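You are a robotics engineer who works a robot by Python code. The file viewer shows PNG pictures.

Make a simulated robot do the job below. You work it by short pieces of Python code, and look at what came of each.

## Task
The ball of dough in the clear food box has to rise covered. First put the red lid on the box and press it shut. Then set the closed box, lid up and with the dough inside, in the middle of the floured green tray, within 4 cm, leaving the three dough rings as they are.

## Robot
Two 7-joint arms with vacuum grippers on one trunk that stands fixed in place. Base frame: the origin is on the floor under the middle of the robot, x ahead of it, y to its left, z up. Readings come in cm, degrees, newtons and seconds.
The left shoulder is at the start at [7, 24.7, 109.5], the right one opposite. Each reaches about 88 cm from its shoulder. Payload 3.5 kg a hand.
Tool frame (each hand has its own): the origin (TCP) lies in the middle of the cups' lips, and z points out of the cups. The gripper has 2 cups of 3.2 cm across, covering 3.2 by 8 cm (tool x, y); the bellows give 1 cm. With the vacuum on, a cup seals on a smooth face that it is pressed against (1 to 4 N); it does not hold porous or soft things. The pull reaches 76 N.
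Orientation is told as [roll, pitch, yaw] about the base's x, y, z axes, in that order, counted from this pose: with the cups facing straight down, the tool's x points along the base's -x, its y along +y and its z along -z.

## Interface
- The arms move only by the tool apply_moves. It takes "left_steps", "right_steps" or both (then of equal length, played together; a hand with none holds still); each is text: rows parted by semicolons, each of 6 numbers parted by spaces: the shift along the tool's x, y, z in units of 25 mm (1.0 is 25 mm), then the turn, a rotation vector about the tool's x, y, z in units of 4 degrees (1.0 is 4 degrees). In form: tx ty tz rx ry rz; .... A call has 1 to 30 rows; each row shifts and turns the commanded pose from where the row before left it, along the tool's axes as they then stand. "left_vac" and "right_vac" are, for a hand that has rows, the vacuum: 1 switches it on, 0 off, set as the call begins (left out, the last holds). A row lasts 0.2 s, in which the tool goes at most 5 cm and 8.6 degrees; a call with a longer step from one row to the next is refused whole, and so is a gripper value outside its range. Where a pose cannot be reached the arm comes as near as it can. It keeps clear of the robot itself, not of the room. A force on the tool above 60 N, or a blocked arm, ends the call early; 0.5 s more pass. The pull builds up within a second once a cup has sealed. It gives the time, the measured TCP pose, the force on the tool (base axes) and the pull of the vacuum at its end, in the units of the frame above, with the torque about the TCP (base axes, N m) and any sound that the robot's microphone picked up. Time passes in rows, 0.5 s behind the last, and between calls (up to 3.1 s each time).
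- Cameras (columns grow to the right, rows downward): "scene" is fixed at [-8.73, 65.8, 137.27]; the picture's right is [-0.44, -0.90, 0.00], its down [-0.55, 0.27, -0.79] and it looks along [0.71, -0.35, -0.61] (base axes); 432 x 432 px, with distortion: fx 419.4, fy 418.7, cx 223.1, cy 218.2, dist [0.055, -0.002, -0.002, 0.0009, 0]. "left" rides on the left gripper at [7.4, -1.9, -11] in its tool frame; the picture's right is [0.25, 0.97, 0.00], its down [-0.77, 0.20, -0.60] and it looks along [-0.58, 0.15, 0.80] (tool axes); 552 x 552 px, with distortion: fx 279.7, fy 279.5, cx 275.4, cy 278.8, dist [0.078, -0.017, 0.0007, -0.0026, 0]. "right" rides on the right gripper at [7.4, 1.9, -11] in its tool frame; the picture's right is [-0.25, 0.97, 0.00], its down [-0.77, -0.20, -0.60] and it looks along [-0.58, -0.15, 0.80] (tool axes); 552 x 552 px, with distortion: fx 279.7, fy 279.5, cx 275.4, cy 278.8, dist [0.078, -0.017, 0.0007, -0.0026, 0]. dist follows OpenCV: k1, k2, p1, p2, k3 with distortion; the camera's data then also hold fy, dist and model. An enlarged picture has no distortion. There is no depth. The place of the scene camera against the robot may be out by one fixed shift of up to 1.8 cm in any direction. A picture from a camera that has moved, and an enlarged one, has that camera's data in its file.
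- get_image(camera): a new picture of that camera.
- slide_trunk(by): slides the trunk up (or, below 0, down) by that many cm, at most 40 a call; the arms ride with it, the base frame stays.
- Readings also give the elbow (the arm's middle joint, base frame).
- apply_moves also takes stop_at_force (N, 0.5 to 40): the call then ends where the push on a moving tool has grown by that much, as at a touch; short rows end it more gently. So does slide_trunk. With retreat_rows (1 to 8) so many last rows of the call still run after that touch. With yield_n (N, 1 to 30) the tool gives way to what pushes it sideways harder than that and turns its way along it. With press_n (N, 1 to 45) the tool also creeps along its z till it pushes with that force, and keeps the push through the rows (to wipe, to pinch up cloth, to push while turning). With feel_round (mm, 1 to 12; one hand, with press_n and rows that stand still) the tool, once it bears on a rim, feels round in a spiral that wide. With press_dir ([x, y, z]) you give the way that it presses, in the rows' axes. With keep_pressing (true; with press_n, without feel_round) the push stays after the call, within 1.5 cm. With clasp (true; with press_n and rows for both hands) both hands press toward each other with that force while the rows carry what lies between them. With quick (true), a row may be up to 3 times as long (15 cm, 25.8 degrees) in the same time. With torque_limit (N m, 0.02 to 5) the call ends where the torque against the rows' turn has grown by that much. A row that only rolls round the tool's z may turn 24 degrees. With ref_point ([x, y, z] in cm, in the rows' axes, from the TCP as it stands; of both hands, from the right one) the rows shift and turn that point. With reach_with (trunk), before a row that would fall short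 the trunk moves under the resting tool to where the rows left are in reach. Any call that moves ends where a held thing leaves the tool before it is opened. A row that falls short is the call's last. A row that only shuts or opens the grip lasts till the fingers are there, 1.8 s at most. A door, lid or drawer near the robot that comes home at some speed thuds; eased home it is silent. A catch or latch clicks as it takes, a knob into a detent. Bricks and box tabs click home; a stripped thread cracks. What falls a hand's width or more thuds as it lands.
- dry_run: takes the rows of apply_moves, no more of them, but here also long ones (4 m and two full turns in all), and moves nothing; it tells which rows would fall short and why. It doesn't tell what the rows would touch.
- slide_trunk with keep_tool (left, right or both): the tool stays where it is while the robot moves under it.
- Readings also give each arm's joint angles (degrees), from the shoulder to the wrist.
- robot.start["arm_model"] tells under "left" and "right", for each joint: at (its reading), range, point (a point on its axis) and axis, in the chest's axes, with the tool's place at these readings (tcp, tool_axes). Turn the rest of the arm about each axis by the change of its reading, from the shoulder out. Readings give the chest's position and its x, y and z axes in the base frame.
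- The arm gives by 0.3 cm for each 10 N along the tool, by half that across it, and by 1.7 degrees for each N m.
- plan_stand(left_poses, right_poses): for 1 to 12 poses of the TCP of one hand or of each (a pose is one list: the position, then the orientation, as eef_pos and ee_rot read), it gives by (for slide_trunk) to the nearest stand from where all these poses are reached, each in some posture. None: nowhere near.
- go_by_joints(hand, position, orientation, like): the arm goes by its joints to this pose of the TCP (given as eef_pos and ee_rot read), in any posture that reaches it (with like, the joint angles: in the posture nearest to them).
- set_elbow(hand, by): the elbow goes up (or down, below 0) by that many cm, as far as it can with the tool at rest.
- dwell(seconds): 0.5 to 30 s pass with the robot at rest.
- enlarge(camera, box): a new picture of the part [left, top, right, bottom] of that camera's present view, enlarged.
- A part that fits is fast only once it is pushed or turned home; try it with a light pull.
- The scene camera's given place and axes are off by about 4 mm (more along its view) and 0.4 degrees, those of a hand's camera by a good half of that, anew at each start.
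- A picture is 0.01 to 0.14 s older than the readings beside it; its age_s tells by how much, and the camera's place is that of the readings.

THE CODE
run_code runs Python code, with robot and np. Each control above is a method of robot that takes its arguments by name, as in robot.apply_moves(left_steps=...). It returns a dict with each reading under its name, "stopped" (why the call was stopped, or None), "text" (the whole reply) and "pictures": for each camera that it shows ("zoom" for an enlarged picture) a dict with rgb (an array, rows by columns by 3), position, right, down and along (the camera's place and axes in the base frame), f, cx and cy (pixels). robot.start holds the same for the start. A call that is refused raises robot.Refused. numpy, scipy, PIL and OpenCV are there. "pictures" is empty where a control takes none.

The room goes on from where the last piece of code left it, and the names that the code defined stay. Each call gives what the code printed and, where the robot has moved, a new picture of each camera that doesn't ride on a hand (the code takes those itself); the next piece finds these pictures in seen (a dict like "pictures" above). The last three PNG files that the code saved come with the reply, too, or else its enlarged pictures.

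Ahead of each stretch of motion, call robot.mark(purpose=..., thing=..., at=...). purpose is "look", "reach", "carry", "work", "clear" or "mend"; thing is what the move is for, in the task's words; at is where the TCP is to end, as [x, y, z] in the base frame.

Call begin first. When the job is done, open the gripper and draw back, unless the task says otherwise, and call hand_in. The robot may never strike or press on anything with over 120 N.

Request:
begin()

```text
The code runs in /workdir/runs/start0.
t: 0.0
left_eef_pos: [30.64, 47.23, 109.37]
left_ee_rot: [0.0, 0.0, 0.1]
left_force: [0.4, -0.3, 0.2]
left_moment: [-0.01, 0.02, 0.04]
left_pull: 0.0
left_joint angles: [161.7, -10.9, -66.9, 123.9, -36.5, -52.9, -35.1]
left_elbow: [19.42, 20.75, 142.84]
right_eef_pos: [47.9, 8.18, 107.53]
right_ee_rot: [0.0, 0.1, 0.0]
right_force: [-0.5, -0.5, -0.7]
right_moment: [-0.01, 0.01, 0.0]
right_pull: 0.1
right_joint angles: [136.1, -11.2, 68.3, 74.4, 72.9, -51.7, -5.4]
right_elbow: [31.91, -14.85, 133.44]
trunk travel left (down, up): [-59.1, 24.9]
chest position: [0.03, 0.1, 109.47]
chest axes: [[1.0, 0.0004, -0.0001], [-0.0004, 1.0, -0.0002], [0.0001, 0.0002, 1.0]]
at 0 s; pictures: scene
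```

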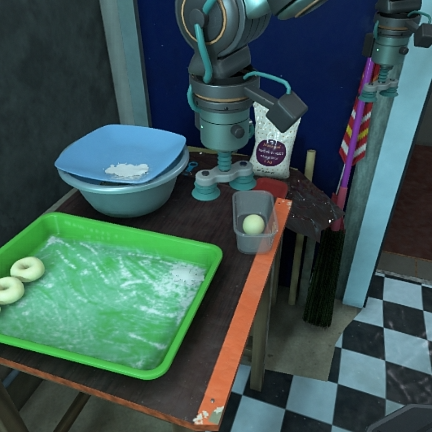

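```python
from PIL import Image
import cv2
print(robot.start.keys())
print(robot.start['pictures']['scene'].keys())
print({k:v for k,v in robot.start['pictures']['scene'].items() if k!='rgb'})
print(robot.start['arm_model'])
L0=robot.get_image(camera='left');R0=robot.get_image(camera='right')
Z0=robot.enlarge(camera='scene',box=[200,150,320,270])
def save(p,n,s=1):
    im=Image.fromarray(np.asarray(p['rgb']).astype(np.uint8))
    if s!=1: im=im.resize((int(im.width*s),int(im.height*s)),Image.LANCZOS)
    im.save(n)
save(L0['pictures']['left'],'l0.png',1.5);save(R0['pictures']['right'],'r0.png',1.5);save(Z0['pictures']['zoom'],'z0.png')
for p in (L0['pictures']['left'],R0['pictures']['right'],Z0['pictures']['zoom']): print({k:v for k,v in p.items() if k!='rgb'},p['rgb'].shape)
```

```text
dict_keys(['stopped', 'text', 't', 'left_eef_pos', 'left_ee_rot', 'left_force', 'left_moment', 'left_pull', 'left_joint angles', 'left_elbow', 'right_eef_pos', 'right_ee_rot', 'right_force', 'right_moment', 'right_pull', 'right_joint angles', 'right_elbow', 'trunk travel left (down, up)', 'chest position', 'chest axes', 'pictures', 'arm_model'])
dict_keys(['position', 'right', 'down', 'along', 'f', 'cx', 'cy', 'fy', 'dist', 'model', 'age_s', 'rgb'])
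{'position': array([ -8.73,  65.8 , 137.27]), 'right': array([-0.4371, -0.8994,  0.    ]), 'down': array([-0.5466,  0.2657, -0.7941]), 'along': array([ 0.7142, -0.3471, -0.6078]), 'f': 419.4, 'cx': 223.1, 'cy': 218.2, 'fy': 418.7, 'dist': array([ 0.055 , -0.002 , -0.002 ,  0.0009,  0.    ]), 'model': 'radial', 'age_s': 0.043}
{'left': {'at': [161.71, -10.92, -66.91, 123.94, -36.51, -52.86, -35.07], 'range': [[-66.0, 170.0], [-23.0, 147.0], [-147.0, 147.0], [2.0, 144.0], [-84.0, 84.0], [-115.0, 115.0], [-172.0, 172.0]], 'point': [[6.99, 17.4, 0.01], [6.99, 24.65, 0.01], [10.29, 22.62, 10.0], [19.32, 20.69, 33.45], [25.52, 43.67, 23.5], [30.59, 47.23, 18.81], [30.59, 47.23, 13.31]], 'axis': [[0.0, -1.0, -0.0002], [-0.9495, 0.0, 0.3138], [-0.3081, 0.1895, -0.9323], [-0.8502, 0.385, 0.3592], [0.494, 0.347, 0.7972], [0.5749, -0.8182, -0.0001], [-0.0001, -0.0001, 1.0]], 'slides': [False, False, False, False, False, False, False], 'tcp': [30.59, 47.23, -0.19], 'tool_axes': [[-1.0, -0.0003, -0.0001], [-0.0003, 1.0, 0.0001], [0.0001, 0.0001, -1.0]]}, 'right': {'at': [136.09, -11.21, 68.29, 74.36, 72.91, -51.7, -5.41], 'range': [[-66.0, 170.0], [-23.0, 147.0], [-147.0, 147.0], [2.0, 144.0], [-84.0, 84.0], [-115.0, 115.0], [-172.0, 172.0]], 'point': [[6.99, -17.44, 0.01], [6.99, -24.69, 0.0], [14.28, -22.61, 7.58], [31.72, -14.92, 24.05], [41.82, 8.72, 21.84], [47.89, 8.15, 17.03], [47.89, 8.15, 11.53]], 'axis': [[0.0, -1.0, -0.0002], [0.7205, 0.0001, -0.6934], [0.6802, 0.1942, 0.7068], [-0.7193, 0.3628, 0.5925], [-0.6169, 0.0586, -0.7848], [-0.094, -0.9956, -0.0005], [0.0002, 0.0005, -1.0]], 'slides': [False, False, False, False, False, False, False], 'tcp': [47.9, 8.15, -1.97], 'tool_axes': [[-1.0, -0.0004, -0.0002], [-0.0004, 1.0, 0.0005], [0.0002, 0.0005, -1.0]]}}
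{'position': array([ 23.3 ,  45.34, 120.33]), 'right': array([-2.540e-01,  9.672e-01,  9.000e-04]), 'down': array([0.7714, 0.202 , 0.6034]), 'along': array([ 0.5834,  0.1539, -0.7975]), 'f': 279.7, 'cx': 275.4, 'cy': 278.8, 'fy': 279.5, 'dist': array([ 0.078 , -0.017 ,  0.0007, -0.0026,  0.    ]), 'model': 'radial', 'age_s': 0.044} (552, 552, 3)
{'position': array([ 40.42,  10.27, 118.51]), 'right': array([2.520e-01, 9.677e-01, 3.000e-04]), 'down': array([ 0.772 , -0.2013,  0.6029]), 'along': array([ 0.5835, -0.1517, -0.7978]), 'f': 279.7, 'cx': 275.4, 'cy': 278.8, 'fy': 279.5, 'dist': array([ 0.078 , -0.017 ,  0.0007, -0.0026,  0.    ]), 'model': 'radial', 'age_s': 0.026} (552, 552, 3)
{'position': array([ -8.73,  65.8 , 137.27]), 'right': array([-0.4371, -0.8994,  0.    ]), 'down': array([-0.5466,  0.2657, -0.7941]), 'along': array([ 0.7142, -0.3471, -0.6078]), 'f': 1509.9, 'cx': 83.8, 'cy': 245.3, 'age_s': 0.043} (432, 432, 3)
at 0 s; pictures: l0.png, r0.png, z0.png
```

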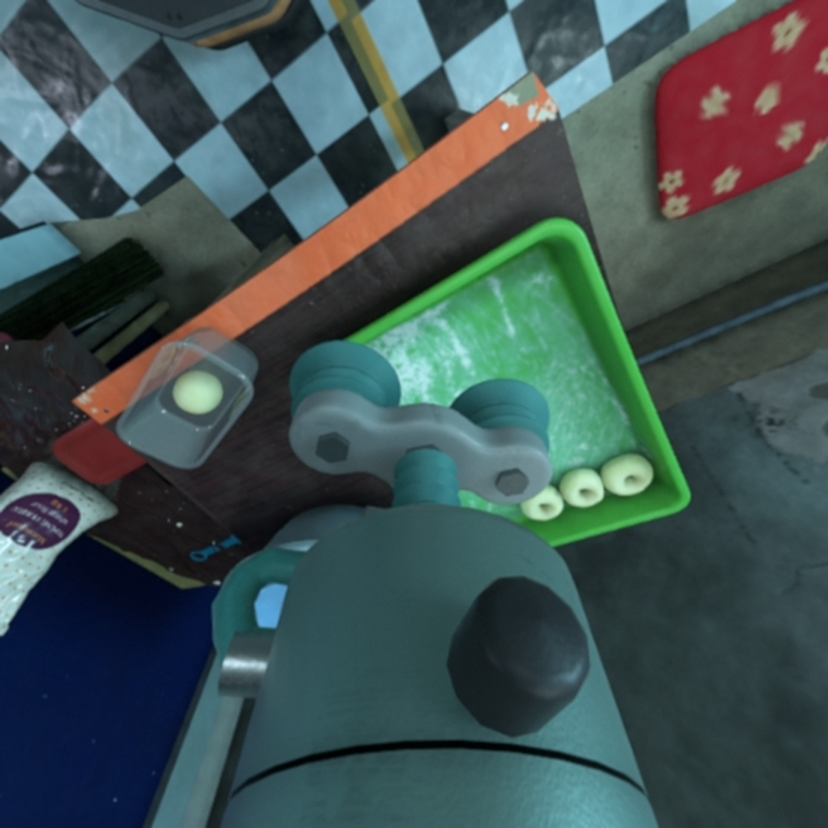

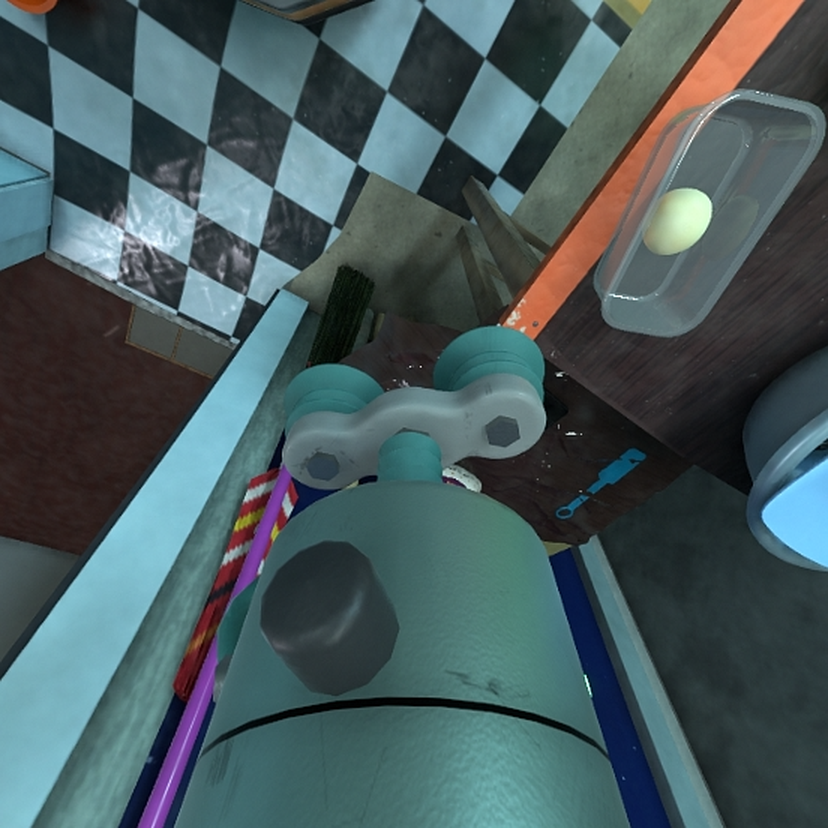

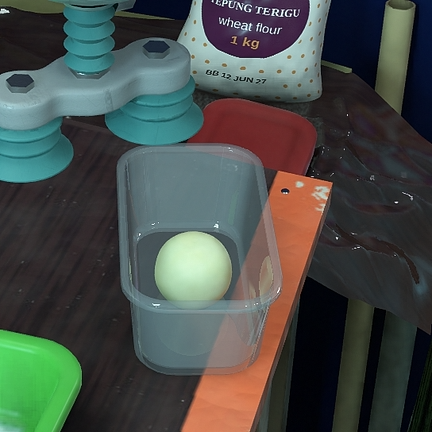

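```python
def ray(p,u,v):
    fx=p['f'];fy=p.get('fy',fx)
    if 'dist' in p:
        K=np.array([[fx,0,p['cx']],[0,fy,p['cy']],[0,0,1]])
        x,y=cv2.undistortPoints(np.array([[[u,v]]],float),K,np.array(p['dist'],float))[0,0]
    else: x=(u-p['cx'])/fx;y=(v-p['cy'])/fy
    d=np.array(p['along'])+x*np.array(p['right'])+y*np.array(p['down'])
    return np.array(p['position'],float),d/np.linalg.norm(d)
def onz(p,u,v,z):
    o,d=ray(p,u,v);return o+d*(z-o[2])/d[2]
def tri(obs):
    A=np.zeros((3,3));b=np.zeros(3);rs=[ray(*o) for o in obs]
    for o,d in rs:
        M=np.eye(3)-np.outer(d,d);A+=M;b+=M@o
    X=np.linalg.solve(A,b)
    return X.round(2),[round(float(np.linalg.norm(np.cross(X-o,d))),2) for o,d in rs]
def proj(p,X):
    X=np.atleast_2d(X)-np.array(p['position'])
    x=X@np.array(p['right']);y=X@np.array(p['down']);z=X@np.array(p['along'])
    x=x/z;y=y/z
    if 'dist' in p:
        k1,k2,p1,p2,k3=p['dist'];r2=x*x+y*y;f=1+k1*r2+k2*r2**2+k3*r2**3
        x,y=x*f+2*p1*x*y+p2*(r2+2*x*x),y*f+p1*(r2+2*y*y)+2*p2*x*y
    return np.c_[x*p['f']+p['cx'],y*p.get('fy',p['f'])+p['cy']]
S0=robot.start['pictures']['scene'];l0=L0['pictures']['left'];r0=R0['pictures']['right'];z0=Z0['pictures']['zoom']
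zl=robot.enlarge(camera='left',box=[20,200,180,360])['pictures']['zoom']
zr=robot.enlarge(camera='right',box=[330,40,550,260])['pictures']['zoom']
zs=robot.enlarge(camera='scene',box=[220,168,310,258])['pictures']['zoom']
save(zl,'a.png',1.7);save(zr,'b.png',1.7);save(zs,'c.png',2)
print(zl['rgb'].shape,zr['rgb'].shape,zs['rgb'].shape)
print('dough',tri([(z0,193,268),(l0,198/1.5,392/1.5),(r0,678/1.5,221/1.5)]))
print('table corner',tri([(z0,333,182),(l0,73/1.5,402/1.5)]))
print('table near corner',tri([(S0,219,427),(l0,533/1.5,72/1.5)]))
```

```text
(552, 552, 3) (552, 552, 3) (432, 432, 3)
dough (array([53.91, 28.81, 80.74]), [0.95, 0.77, 0.19])
table corner (array([67.57,  8.74, 71.61]), [0.87, 0.87])
table near corner (array([19.39, 53.73, 75.87]), [0.86, 0.86])
at 0 s; pictures: a.png, b.png, c.png
```

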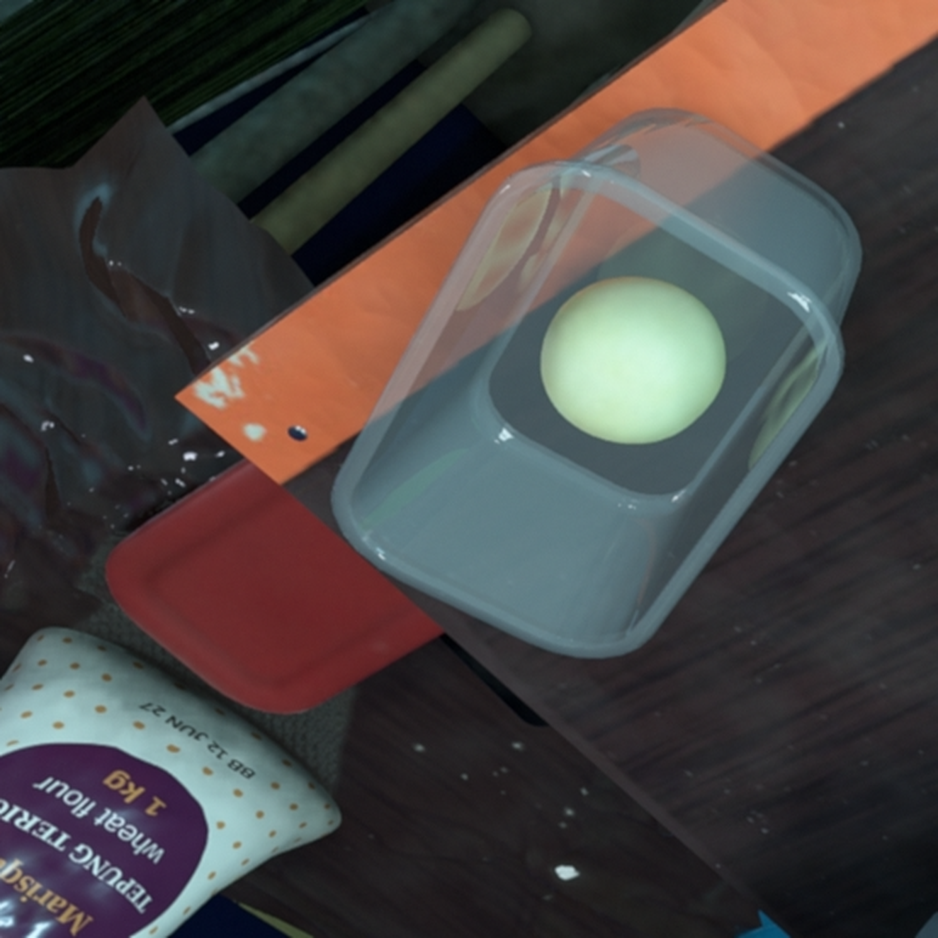

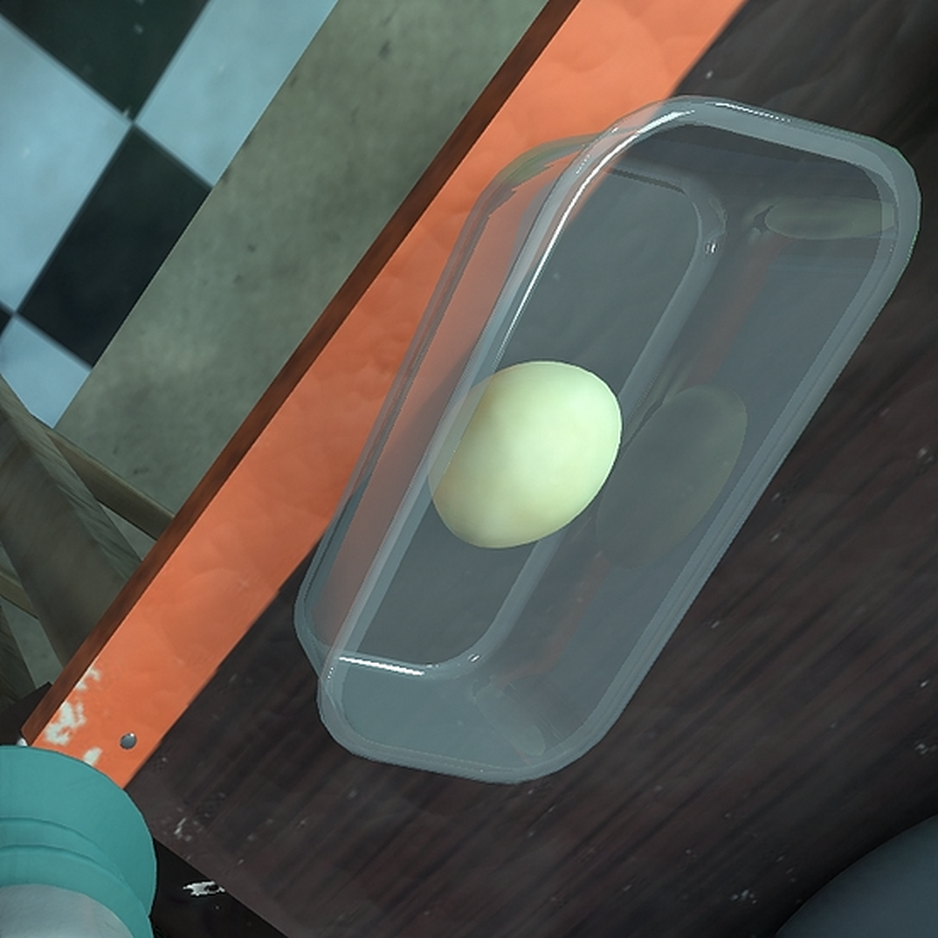

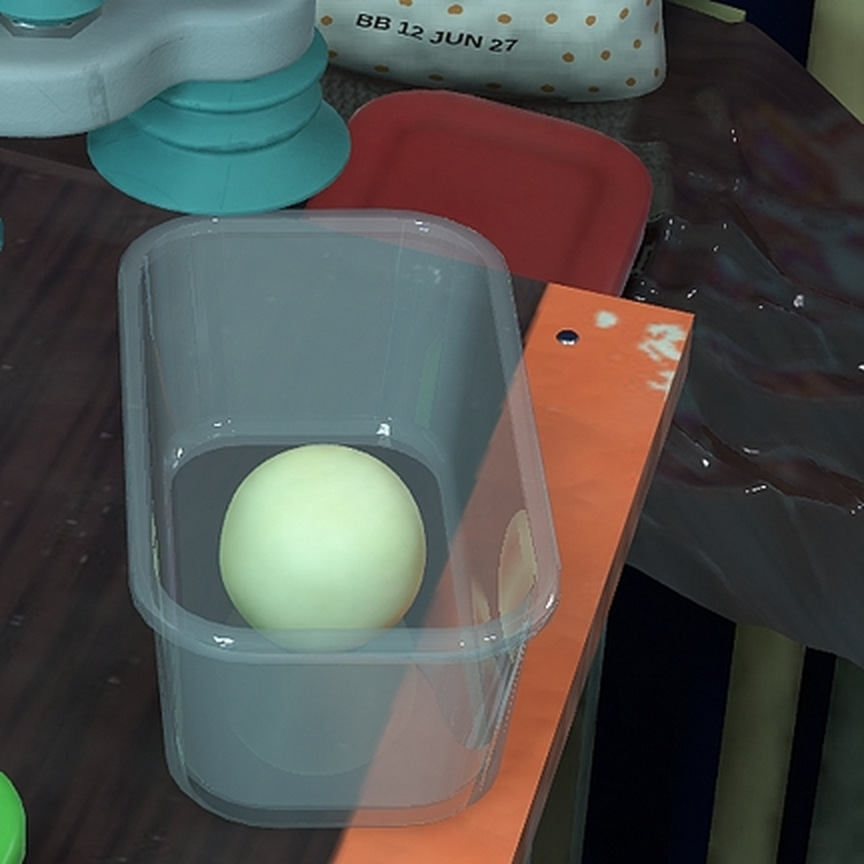

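```python
def P(p,u,v,s): return (p,(u+.5)/s-.5,(v+.5)/s-.5)
nail=[P(zl,297,433,1.7),P(zr,128,741,1.7),P(zs,567,337,2)]
dough=[P(zl,633,360,1.7),P(zr,525,455,1.7),P(zs,323,548,2)]
corner=[P(zl,176,397,1.7),P(zs,694,315,2)]
for n,o in (('nail',nail),('dough',dough)):
    X,e=tri(o[:2]);print(n,X,e,tri(o))
    oo,d=ray(*o[2]);v=X-oo;print(' scene ray miss',v-d*(v@d))
zg=robot.enlarge(camera='scene',box=[180,140,270,230])['pictures']['zoom']
zg2=robot.enlarge(camera='scene',box=[340,40,420,120])['pictures']['zoom']
from PIL import ImageDraw
def overlay(p,name,s,pts=(),lines=()):
    im=Image.fromarray(np.asarray(p['rgb']).astype(np.uint8));im=im.resize((int(im.width*s),int(im.height*s)),Image.LANCZOS)
    dr=ImageDraw.Draw(im)
    for X in pts:
        u,v=(proj(p,np.array(X,float))[0]+.5)*s-.5;dr.line([u-5,v,u+5,v],fill='yellow');dr.line([u,v-5,u,v+5],fill='yellow')
    for L in lines:
        q=(proj(p,np.array(L,float))+.5)*s-.5;dr.line([tuple(a) for a in q],fill='yellow')
    im.save(name)
def circ(c,r): t=np.linspace(0,2*np.pi,40);return np.c_[c[0]+r*np.cos(t),c[1]+r*np.sin(t),0*t+c[2]]
lp=np.array(robot.start['left_eef_pos']);rp=np.array(robot.start['right_eef_pos'])
overlay(zg,'a.png',2,lines=[circ(lp+[0,2.4,0],1.6),circ(lp-[0,2.4,0],1.6)])
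overlay(zg2,'b.png',2,lines=[circ(rp+[0,2.4,0],1.6),circ(rp-[0,2.4,0],1.6)])
save(S0,'c.png',2.3)
```

```text
nail [61.6  17.85 78.43] [0.37, 0.37] (array([61.2 , 17.57, 78.32]), [0.87, 0.13, 0.98])
 scene ray miss [1.06813205 0.8791151  0.52312622]
dough [54.32 29.02 80.82] [0.3, 0.3] (array([53.98, 28.76, 80.58]), [0.79, 0.2, 0.98])
 scene ray miss [1.07365698 0.75207673 0.67076019]
at 0 s; pictures: a.png, b.png, c.png
```

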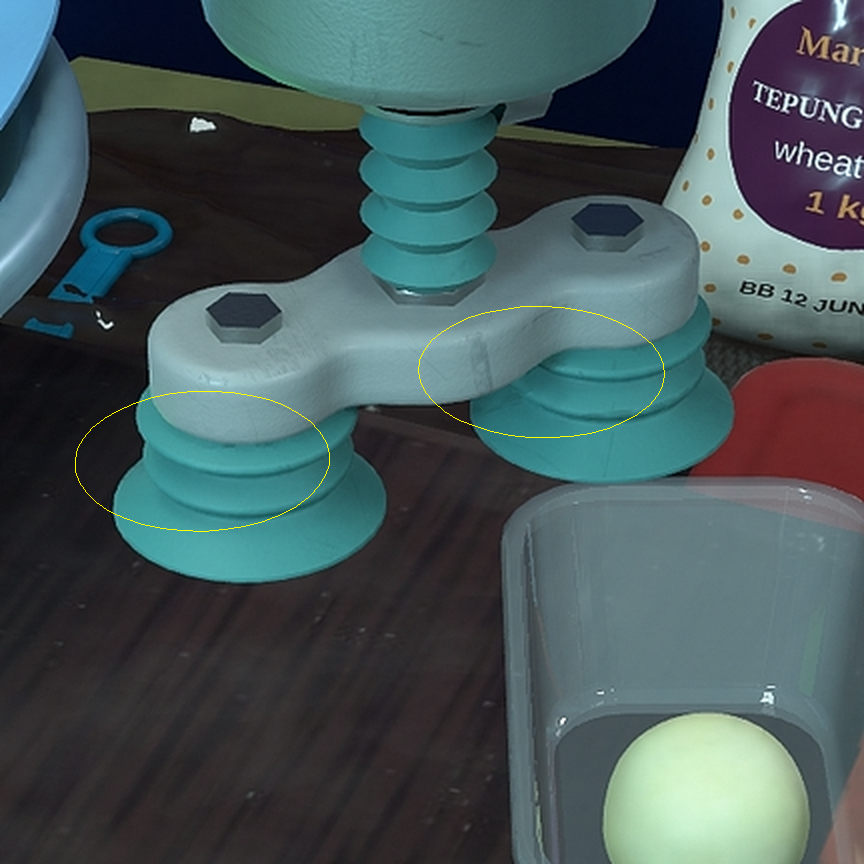

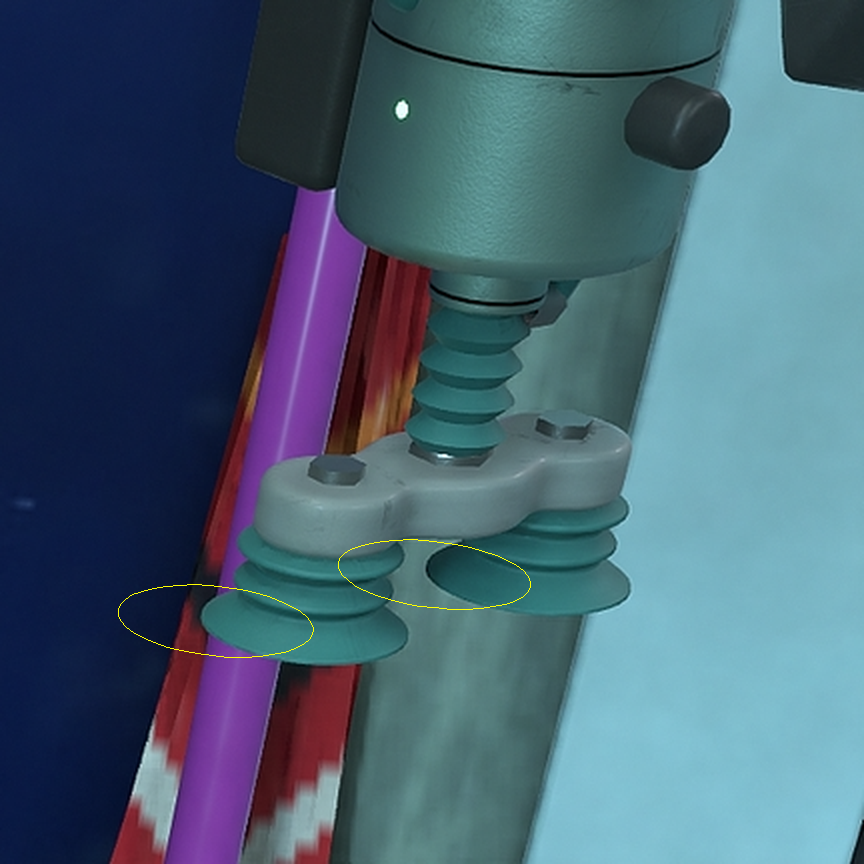

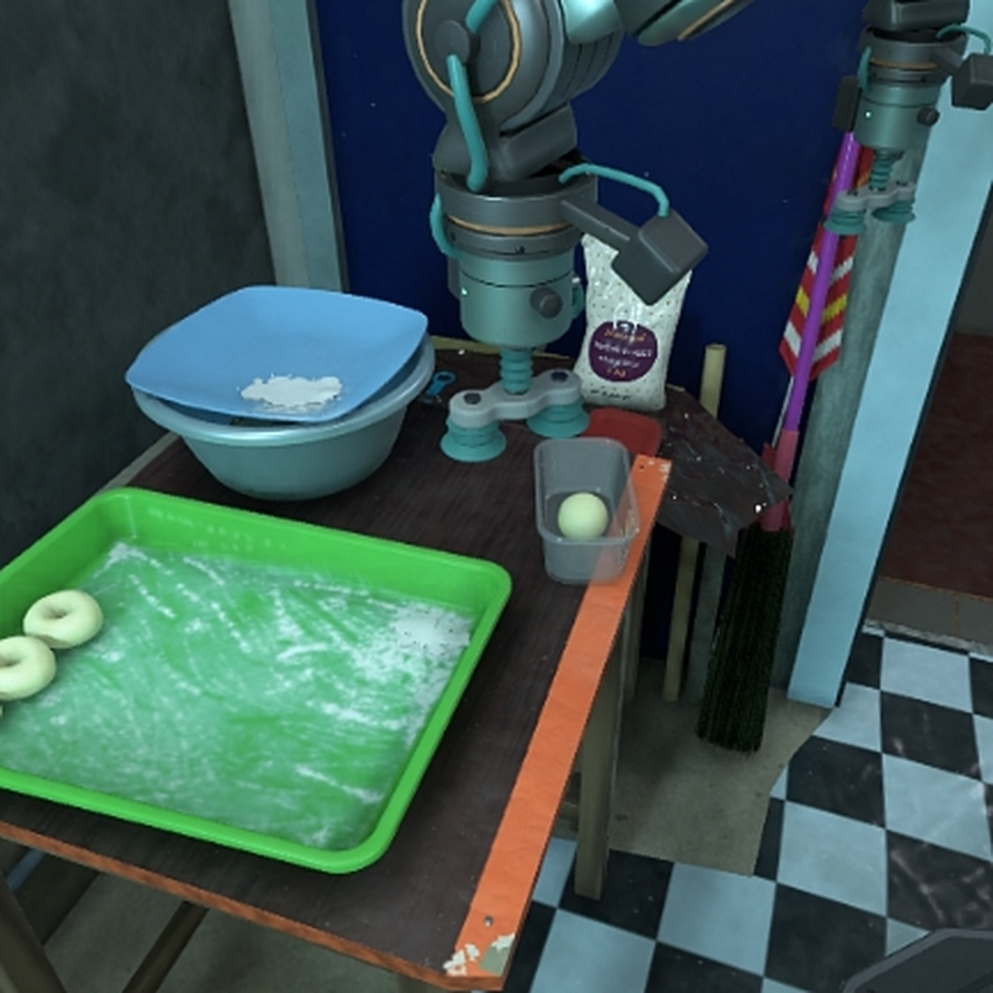

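```python
zl2=robot.enlarge(camera='left',box=[0,270,170,440])['pictures']['zoom']
zl3=robot.enlarge(camera='left',box=[300,30,420,150])['pictures']['zoom']
zs3=robot.enlarge(camera='scene',box=[170,352,250,432])['pictures']['zoom']
zr2=robot.enlarge(camera='right',box=[290,200,460,370])['pictures']['zoom']
save(zl2,'a.png',1.7);save(zr2,'b.png',1.7)
a=Image.fromarray(zl3['rgb']);b=Image.fromarray(zs3['rgb'])
im=Image.new('RGB',(552+432,552));im.paste(a,(0,0));im.paste(b,(552,0));im.save('c.png')
```

```text
at 0 s; pictures: a.png, b.png, c.png
```

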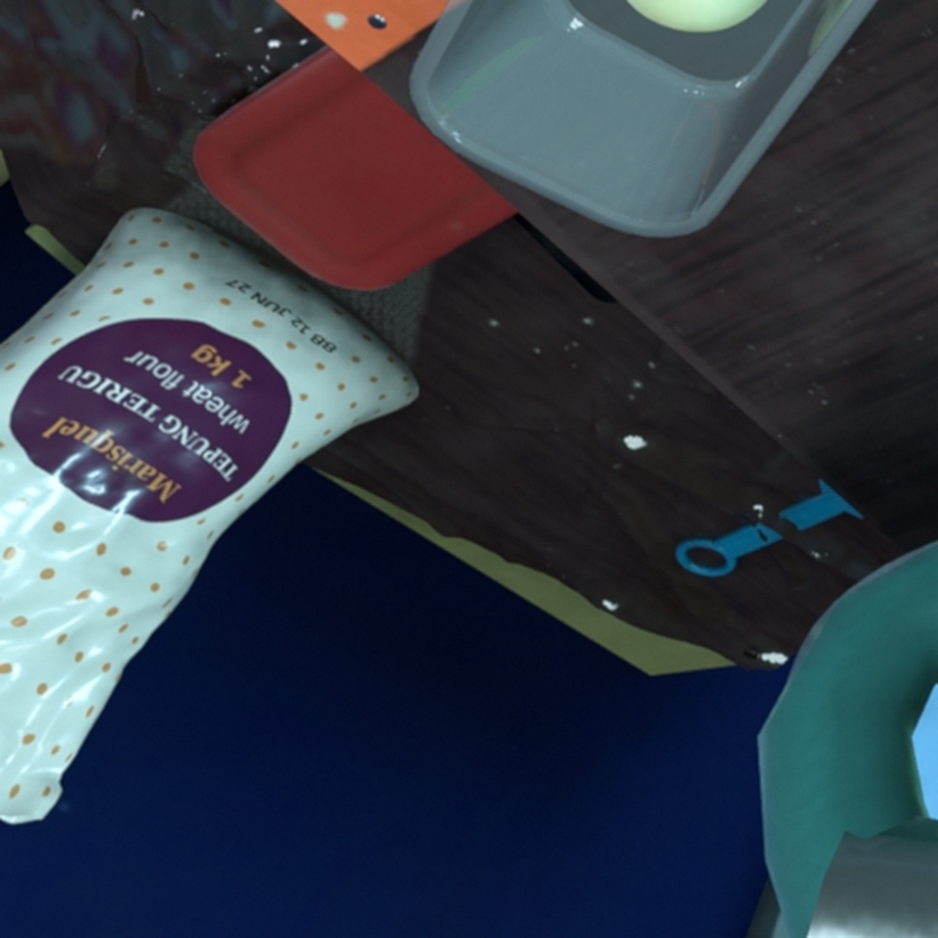

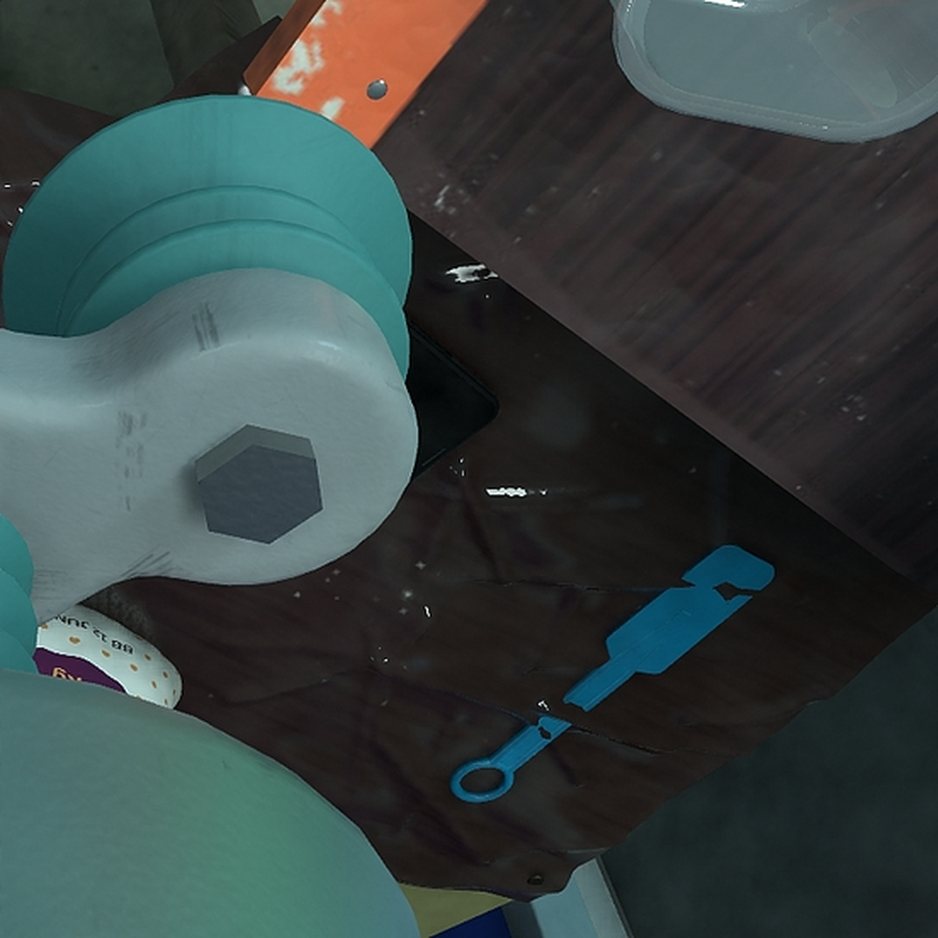

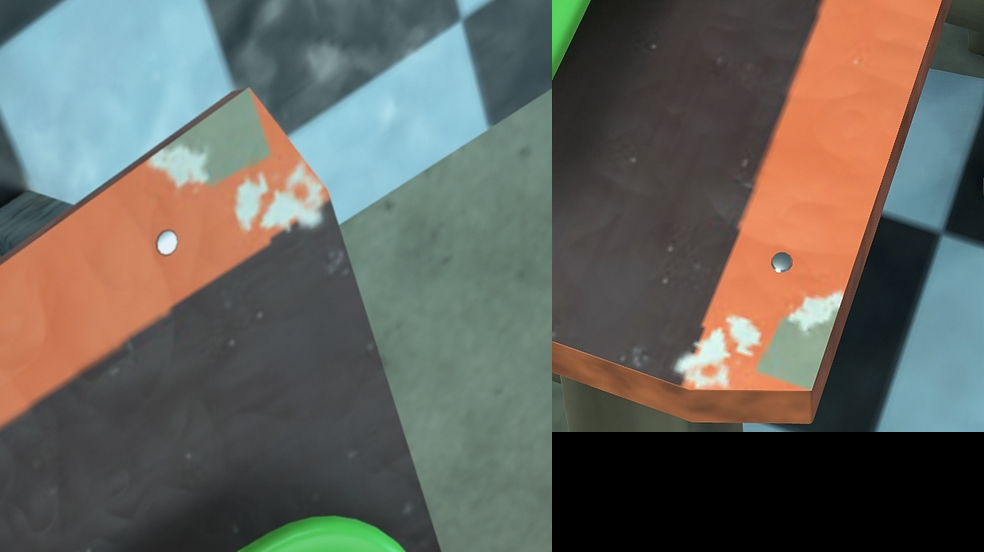

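```python
zlc=robot.enlarge(camera='left',box=[180,190,380,390])['pictures']['zoom']
zrc=robot.enlarge(camera='right',box=[175,180,375,380])['pictures']['zoom']
overlay(zlc,'a.png',1.7,lines=[circ(lp+[0,2.4,0],1.6),circ(lp-[0,2.4,0],1.6)])
overlay(zrc,'b.png',1.7,lines=[circ(rp+[0,2.4,0],1.6),circ(rp-[0,2.4,0],1.6)])
zlt=robot.enlarge(camera='left',box=[210,130,470,390])['pictures']['zoom']
save(zlt,'c.png',1.7)
```

```text
at 0 s; pictures: a.png, b.png, c.png
```

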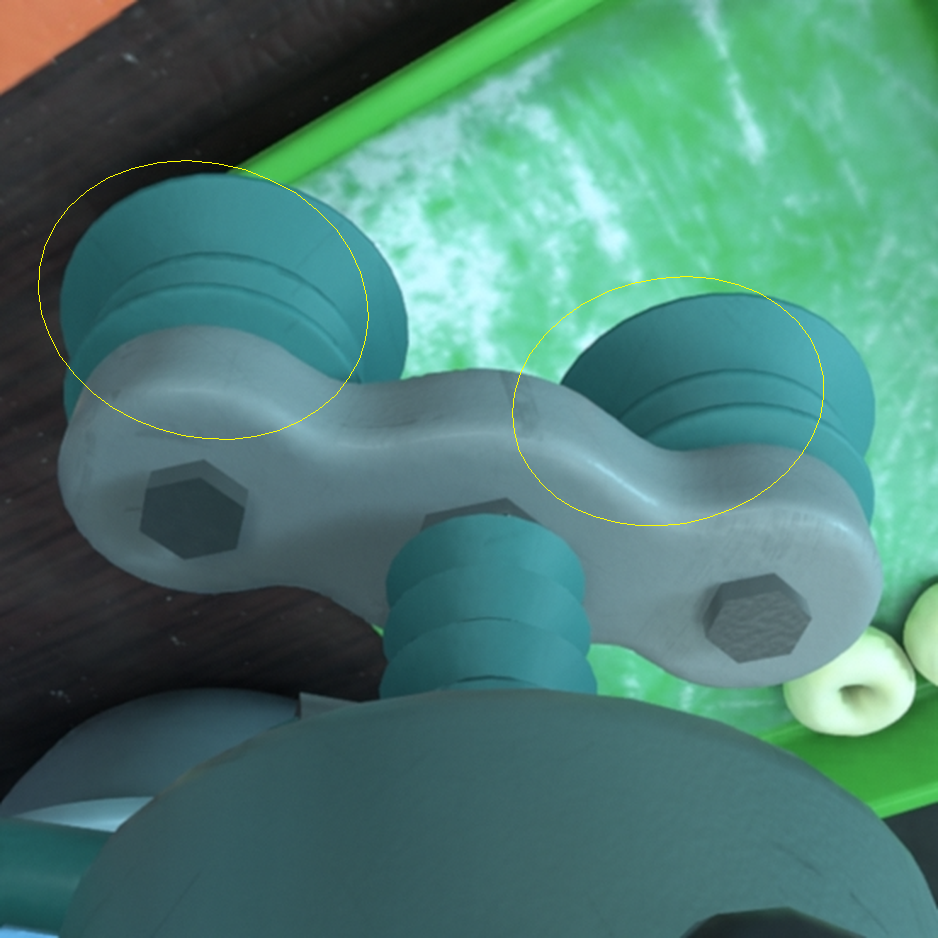

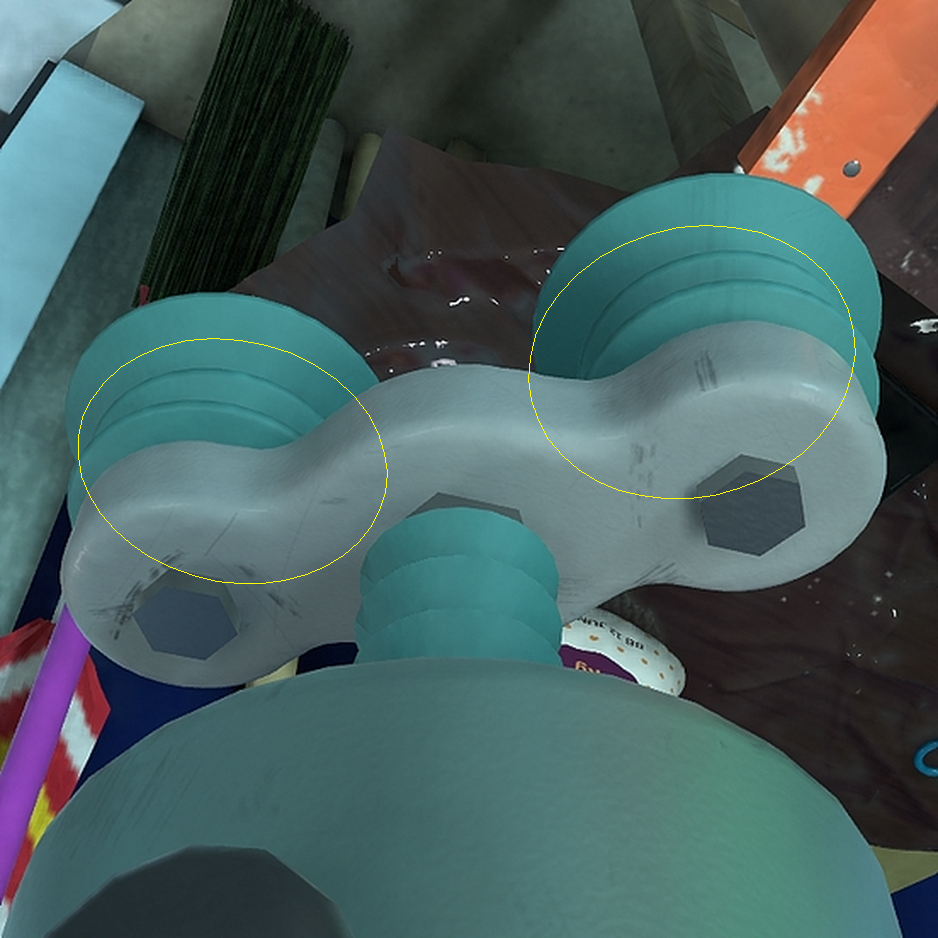

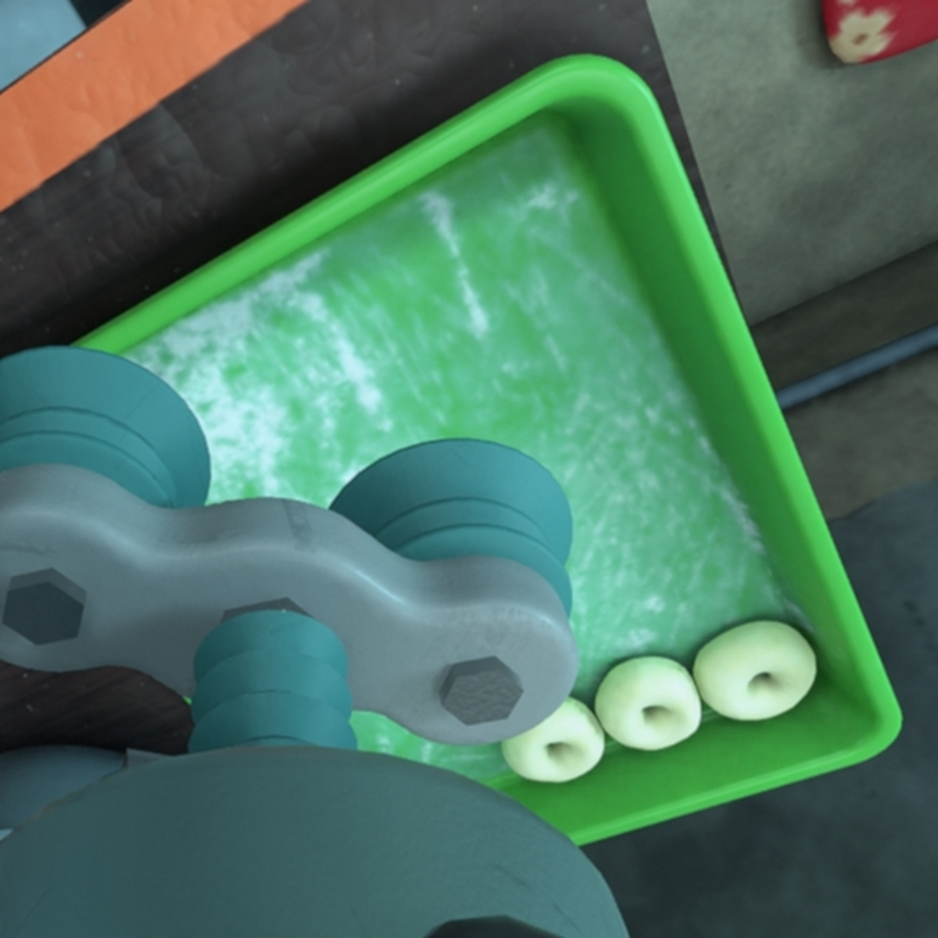

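```python
from scipy.spatial.transform import Rotation as Rot
from scipy.optimize import least_squares
from scipy.ndimage import map_coordinates, gaussian_filter
T0=np.diag([-1.,1,-1])
def toolR(rpy): return Rot.from_euler('xyz',rpy,degrees=True).as_matrix()@T0
def pose(r,h): return np.array(r[h+'_eef_pos'],float),toolR(r[h+'_ee_rot'])
for p in (S0,z0,zs,zg,zg2,zs3): p['cam']='scene'
for p in (l0,zl,zl2,zl3,zlc,zlt): p['cam']='left'
for p in (r0,zr,zr2,zrc): p['cam']='right'
CAL={'scene':np.zeros(6),'left':np.zeros(6),'right':np.zeros(6)}
def cor(p,cal=None):
    c=(cal or CAL)[p['cam']]
    M=np.c_[p['right'],p['down'],p['along']]
    q=dict(p);q['position']=np.array(p['position'])+M@c[:3]
    M2=M@Rot.from_rotvec(np.radians(c[3:])).as_matrix()
    q['right'],q['down'],q['along']=M2.T
    return q
LP0=pose(robot.start,'left');RP0=pose(robot.start,'right')
bolts=[(P(zlc,193.8,516.8,1.7),LP0,-1),(P(zlc,758.5,625.7,1.7),LP0,1),(P(zrc,752.8,513.3,1.7),RP0,1),(P(zrc,181.7,625,1.7),RP0,-1),
 (P(zg,243,311,2),LP0,1),(P(zg,607,221,2),LP0,-1),(P(zg2,336,464,2),RP0,1),(P(zg2,563,420,2),RP0,-1)]
pts={'nail':nail,'dough':dough,'corner':corner,
 'nail2':[P(zl3,167,242,1),P(zs3,781.5-552,262,1)],
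 'corner2':[P(zl3,250,88,1),P(zs3,812-552,390,1)],
 'ring':[P(zl2,706,557,1.7),P(zr2,482,781,1.7),P(zg,126,231,2)],
 'BB':[P(zl2,327,343,1.7),P(zr2,122,646,1.7),P(zs,376,23,2)],
 'dot':[P(zl2,259,324,1.7),P(zs,456,9,2)],
 'ycorner':[P(zl2,651,675,1.7),P(zg,77,57,2)],
}
lips=[]
def unpack(x):
    return {'scene':x[0:6],'left':x[6:12],'right':x[12:18]},x[18:22],x[22:].reshape(-1,3)
def res(x):
    cal,(a,h,r,lz),X=unpack(x);out=[]
    out+=list(cal['scene']/np.array([1.2,1.2,1.3,.3,.3,.3]))
    for k in('left','right'): out+=list(cal[k]/np.array([.25,.25,.35,.2,.2,.2]))
    out+=[(a-2.4)/.03,(h-2.8)/1,(r-1.6)/.1,lz/.05]
    for (p,u,v),(t,R),s in bolts:
        out+=list((proj(cor(p,cal),t+R@np.array([0,s*a,-h]))[0]-[u,v])/p['f']/(.001 if p['cam']=='scene' else .002))
    for i,k in enumerate(pts):
        for p,u,v in pts[k]:
            out+=list((proj(cor(p,cal),X[i])[0]-[u,v])/p['f']/(.003 if k=='dough' else .0008))
    for p,(t,R),s,uv in lips:
        q=cor(p,cal);c=t+R@np.array([0,s*a,lz])
        D=np.array(q['along'])+np.outer((uv[:,0]-q['cx'])/q['f'],q['right'])+np.outer((uv[:,1]-q['cy'])/q['f'],q['down'])
        Y=q['position']+D*(((c-q['position'])@R[:,2])/(D@R[:,2]))[:,None]
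        out+=list((np.linalg.norm(Y-c,axis=1)-r)/(.15 if p['cam']=='scene' else .06))
    return np.array(out)
def bundle():
    global CAL,G,PT
    x0=np.r_[CAL['scene'],CAL['left'],CAL['right'],2.4,2.8,1.6,0,np.concatenate([tri([(cor(p),u,v) for p,u,v in pts[k]])[0] for k in pts])]
    s=least_squares(res,x0,loss='soft_l1')
    CAL,G,X=unpack(s.x);PT=dict(zip(pts,X))
    sd=np.sqrt(np.diag(np.linalg.inv(s.jac.T@s.jac)))
    print({k:v.round(2) for k,v in CAL.items()},G.round(2),'rms',np.sqrt(np.mean(s.fun**2)).round(2),np.abs(s.fun).max().round(1))
    for i,k in enumerate(PT): print(k,PT[k].round(2),sd[22+3*i:25+3*i].round(2))
bundle()
def edges(p,curve,w=6,sig=1.0):
    q=proj(cor(p),curve);t=np.gradient(q,axis=0);t/=np.linalg.norm(t,axis=1)[:,None];n=np.c_[t[:,1],-t[:,0]]
    im=gaussian_filter(p['rgb'].astype(float),(sig,sig,0));s=np.arange(-w,w+.01,.25);out=[];st=[]
    for a,b in zip(q,n):
        xy=a+s[:,None]*b
        pr=np.stack([map_coordinates(im[...,c],[xy[:,1],xy[:,0]],order=1,mode='nearest') for c in range(3)],1)
        g=gaussian_filter(np.linalg.norm(np.gradient(pr,axis=0),axis=1),2);i=g.argmax();out.append(xy[i]);st.append(g[i]*4)
    return np.array(out),np.array(st)
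def arc(T,s,a0,a1,r=1.63,n=12):
    t=np.radians(np.linspace(a0,a1,n));return T[0]+np.c_[r*np.cos(t),s*2.4+r*np.sin(t),0*t]@T[1].T
lips=[]
for p,T,s,a0,a1 in [(zlc,LP0,-1,-80,80),(zlc,LP0,1,-70,60),(zrc,RP0,1,-80,80),(zrc,RP0,-1,-60,70),(zg,LP0,1,-60,110),(zg,LP0,-1,-60,110),(zg2,RP0,1,-50,130),(zg2,RP0,-1,-50,130)]:
    uv,st=edges(p,arc(T,s,a0,a1),w=7);lips.append((p,T,s,uv))
bundle()
overlay(cor(zlc),'a.png',1.2,lines=[arc(LP0,s,0,360,G[2],50) for s in(1,-1)])
overlay(cor(zg),'b.png',1.5,lines=[arc(LP0,s,0,360,G[2],50) for s in(1,-1)])
```

```text
{'scene': array([-0.45, -0.75,  1.82,  0.12, -0.28,  0.11]), 'left': array([-0.35, -0.03,  0.07,  0.25, -0.07,  0.06]), 'right': array([-0.04,  0.45,  0.29, -0.11,  0.02, -0.07])} [ 2.41  2.93  1.6  -0.  ] rms 0.45 1.8
nail [61.86 17.51 78.34] [0.2  0.11 0.35]
dough [54.61 28.69 80.69] [0.2  0.13 0.36]
corner [61.62 13.91 78.03] [0.63 0.46 0.71]
nail2 [23.55 52.71 78.3 ] [0.13 0.1  0.39]
corner2 [20.04 53.5  78.34] [0.14 0.11 0.39]
ring [107.19  21.73  66.65] [0.75 0.19 0.61]
BB [91.17  6.03 68.73] [0.57 0.23 0.56]
dot [89.15  4.13 69.85] [2.09 1.28 1.59]
ycorner [123.12  17.27  64.9 ] [2.11 0.61 1.26]
{'scene': array([-0.45, -0.63,  1.98,  0.08, -0.28,  0.1 ]), 'left': array([-0.34, -0.14,  0.28,  0.3 , -0.08,  0.05]), 'right': array([-0.04,  0.33,  0.46, -0.08, -0.01, -0.08])} [ 2.4   2.72  1.64 -0.01] rms 0.41 2.6
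nail [61.87 17.5  78.08] [0.17 0.1  0.2 ]
dough [54.61 28.68 80.44] [0.18 0.12 0.23]
corner [61.65 13.88 77.75] [0.6  0.45 0.62]
nail2 [23.55 52.7  78.08] [0.12 0.09 0.25]
corner2 [20.05 53.49 78.11] [0.13 0.09 0.25]
ring [107.24  21.71  66.33] [0.69 0.18 0.5 ]
BB [91.21  5.99 68.42] [0.52 0.22 0.45]
dot [89.32  4.02 69.46] [2.08 1.28 1.56]
ycorner [123.2   17.23  64.55] [2.07 0.61 1.2 ]
at 0 s; pictures: a.png, b.png
```

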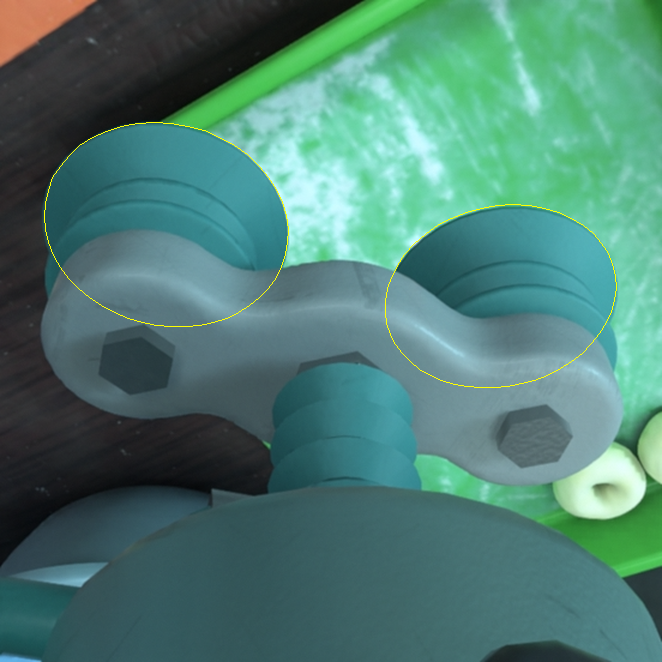

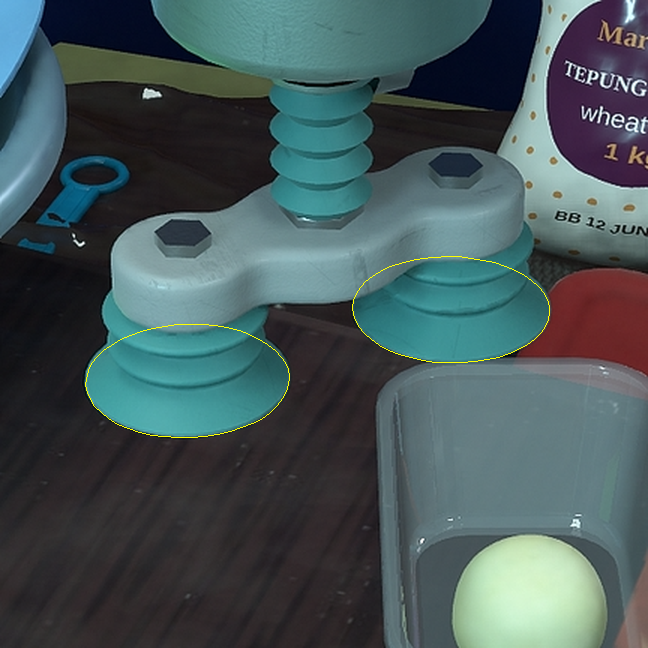

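```python
def rrect(cx,cy,z,th,a,b,r,n=12,m=10):
    o=[]
    cs=[(a-r,b-r),(-a+r,b-r),(-a+r,-b+r),(a-r,-b+r)]
    for i,c in enumerate(cs):
        t=np.linspace(0,np.pi/2,n)+i*np.pi/2
        A=np.c_[c[0]+r*np.cos(t),c[1]+r*np.sin(t)];o+=list(A)
        c2=cs[(i+1)%4];B=np.array([c2[0]+r*np.cos(t[-1]),c2[1]+r*np.sin(t[-1])])
        o+=[A[-1]+(B-A[-1])*k/m for k in range(1,m)]
    o.append(o[0]);o=np.array(o);c,s=np.cos(np.radians(th)),np.sin(np.radians(th))
    return np.c_[cx+c*o[:,0]-s*o[:,1],cy+s*o[:,0]+c*o[:,1],np.full(len(o),z)]
def sdf(X,cx,cy,th,a,b,r):
    c,s=np.cos(np.radians(th)),np.sin(np.radians(th));dx=X[...,0]-cx;dy=X[...,1]-cy
    qx=np.abs(c*dx+s*dy)-(a-r);qy=np.abs(-s*dx+c*dy)-(b-r)
    return np.hypot(np.maximum(qx,0),np.maximum(qy,0))+np.minimum(np.maximum(qx,qy),0)-r
def rays(obs):
    O=[];D=[]
    for p,s,uv in obs:
        q=cor(p)
        for u,v in uv:
            o,d=ray(q,(u+.5)/s-.5,(v+.5)/s-.5);O.append(o);D.append(d)
    return np.array(O),np.array(D)
def silres(O,D,cx,cy,z,th,a,b,r,h):
    return np.min([sdf(O+D*((zz-O[:,2])/D[:,2])[:,None],cx,cy,th,a,b,r) for zz in (z,z-h/2,z-h)],axis=0)
boxobs=[(zs,2,[(118,275),(135,238),(180,217),(300,211),(420,210),(475,224),(508,260),(535,425),(560,590),(548,625),(500,652),(400,662),(260,662),(180,645),(135,610),(127,570),(122,420)]),
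(zl,1.7,[(540,163),(505,182),(420,330),(345,465),(332,505),(350,550),(400,585),(480,622),(560,654),(610,657),(648,640),(740,515),(830,390),(844,352),(830,312),(790,277),(700,222),(620,174),(575,161)]),
(zr,1.7,[(690,96),(780,110),(870,136),(905,160),(920,205),(908,265),(800,437),(700,595),(610,735),(570,768),(515,783),(430,773),(360,757),(325,728),(317,690),(630,113)])]
O,D=rays(boxobs)
s=least_squares(lambda x:silres(O,D,*x,0.3),[54,29,85,-30,9,5,2],loss='soft_l1',f_scale=.1);BOX=s.x;print('box',BOX.round(2),s.fun.round(2))
lidobs=[(zs,2,[(355,115),(380,97),(425,90),(470,94),(530,110),(590,129),(630,152),(652,185),(648,225),(625,290)]),
(zl,1.7,[(240,465),(180,503),(125,538),(106,568),(115,600),(150,640),(200,678),(245,705),(285,714),(320,705),(380,670),(435,638)]),(zg,2,[(692,470),(735,387)])]
O,D=rays(lidobs)
s=least_squares(lambda x:silres(O,D,*x[:4],BOX[4]+.25,x[4],x[5],0.6),[80,12,68,-30,5,2],loss='soft_l1',f_scale=.1);print('lid',s.x.round(2),s.fun.round(2));LID=np.r_[s.x[:4],BOX[4]+.25,s.x[4:]]
trayobs=[(S0,2.3,[(5,567),(100,495),(125,487),(300,522),(490,561),(511,583),(450,718),(385,852),(345,873),(180,835),(5,787)]),
(zlt,1.7,[(80,340),(300,208),(540,66),(590,54),(645,85),(720,260),(815,505),(898,705),(885,750),(730,800),(585,845)])]
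O,D=rays(trayobs)
s=least_squares(lambda x:silres(O,D,*x,0.4),[48,62,84,50,22,17,2],loss='soft_l1',f_scale=.1);TRAY=s.x;print('tray',TRAY.round(2),s.fun.round(2))
overlay(cor(S0),'a.png',2.3,lines=[rrect(*BOX),rrect(*LID),rrect(*TRAY)],pts=[[TRAY[0],TRAY[1],78.4]])
overlay(cor(zr),'b.png',1.7,lines=[rrect(*BOX)])
overlay(cor(r0),'c.png',1.5,lines=[rrect(*BOX),rrect(*LID)])
```

```text
box [ 54.77  28.63  84.01 -25.56   8.13   4.52   2.58] [ 0.01 -0.03 -0.1  -0.13 -0.01  0.12  0.03 -0.03 -0.01  0.07  0.04  0.1
  0.08  0.05  0.08  0.04  0.03 -0.01 -0.01 -0.04 -0.03 -0.02  0.16  0.16
  0.09 -0.04 -0.07 -0.04 -0.08 -0.13 -0.03 -0.01 -0.1  -0.09 -0.06 -0.02
 -0.02  0.05  0.02 -0.03 -0.03  0.02  0.01  0.06  0.11  0.08 -0.06  0.01
 -0.04 -0.01  0.01 -0.01]
lid [ 78.52  10.28  68.61 -43.76   4.94   3.36] [ 0.01  0.27  0.23  0.14 -0.22 -0.59 -0.46 -0.    0.21  0.23 -0.04  0.04
  0.11 -0.16 -0.38 -0.14  0.08  0.26  0.27 -0.04 -0.06 -0.05 -0.09 -0.04]
tray [51.64 63.83 82.67 47.11 20.69 15.33  3.83] [-0.1  -0.61  0.12 -0.06  0.01  0.24 -0.09 -0.06 -0.06  0.07  0.12  0.2
  0.06 -0.08  0.   -0.22 -0.19 -0.04  0.55  1.52  0.36 -0.15]
at 0 s; pictures: a.png, b.png, c.png
```

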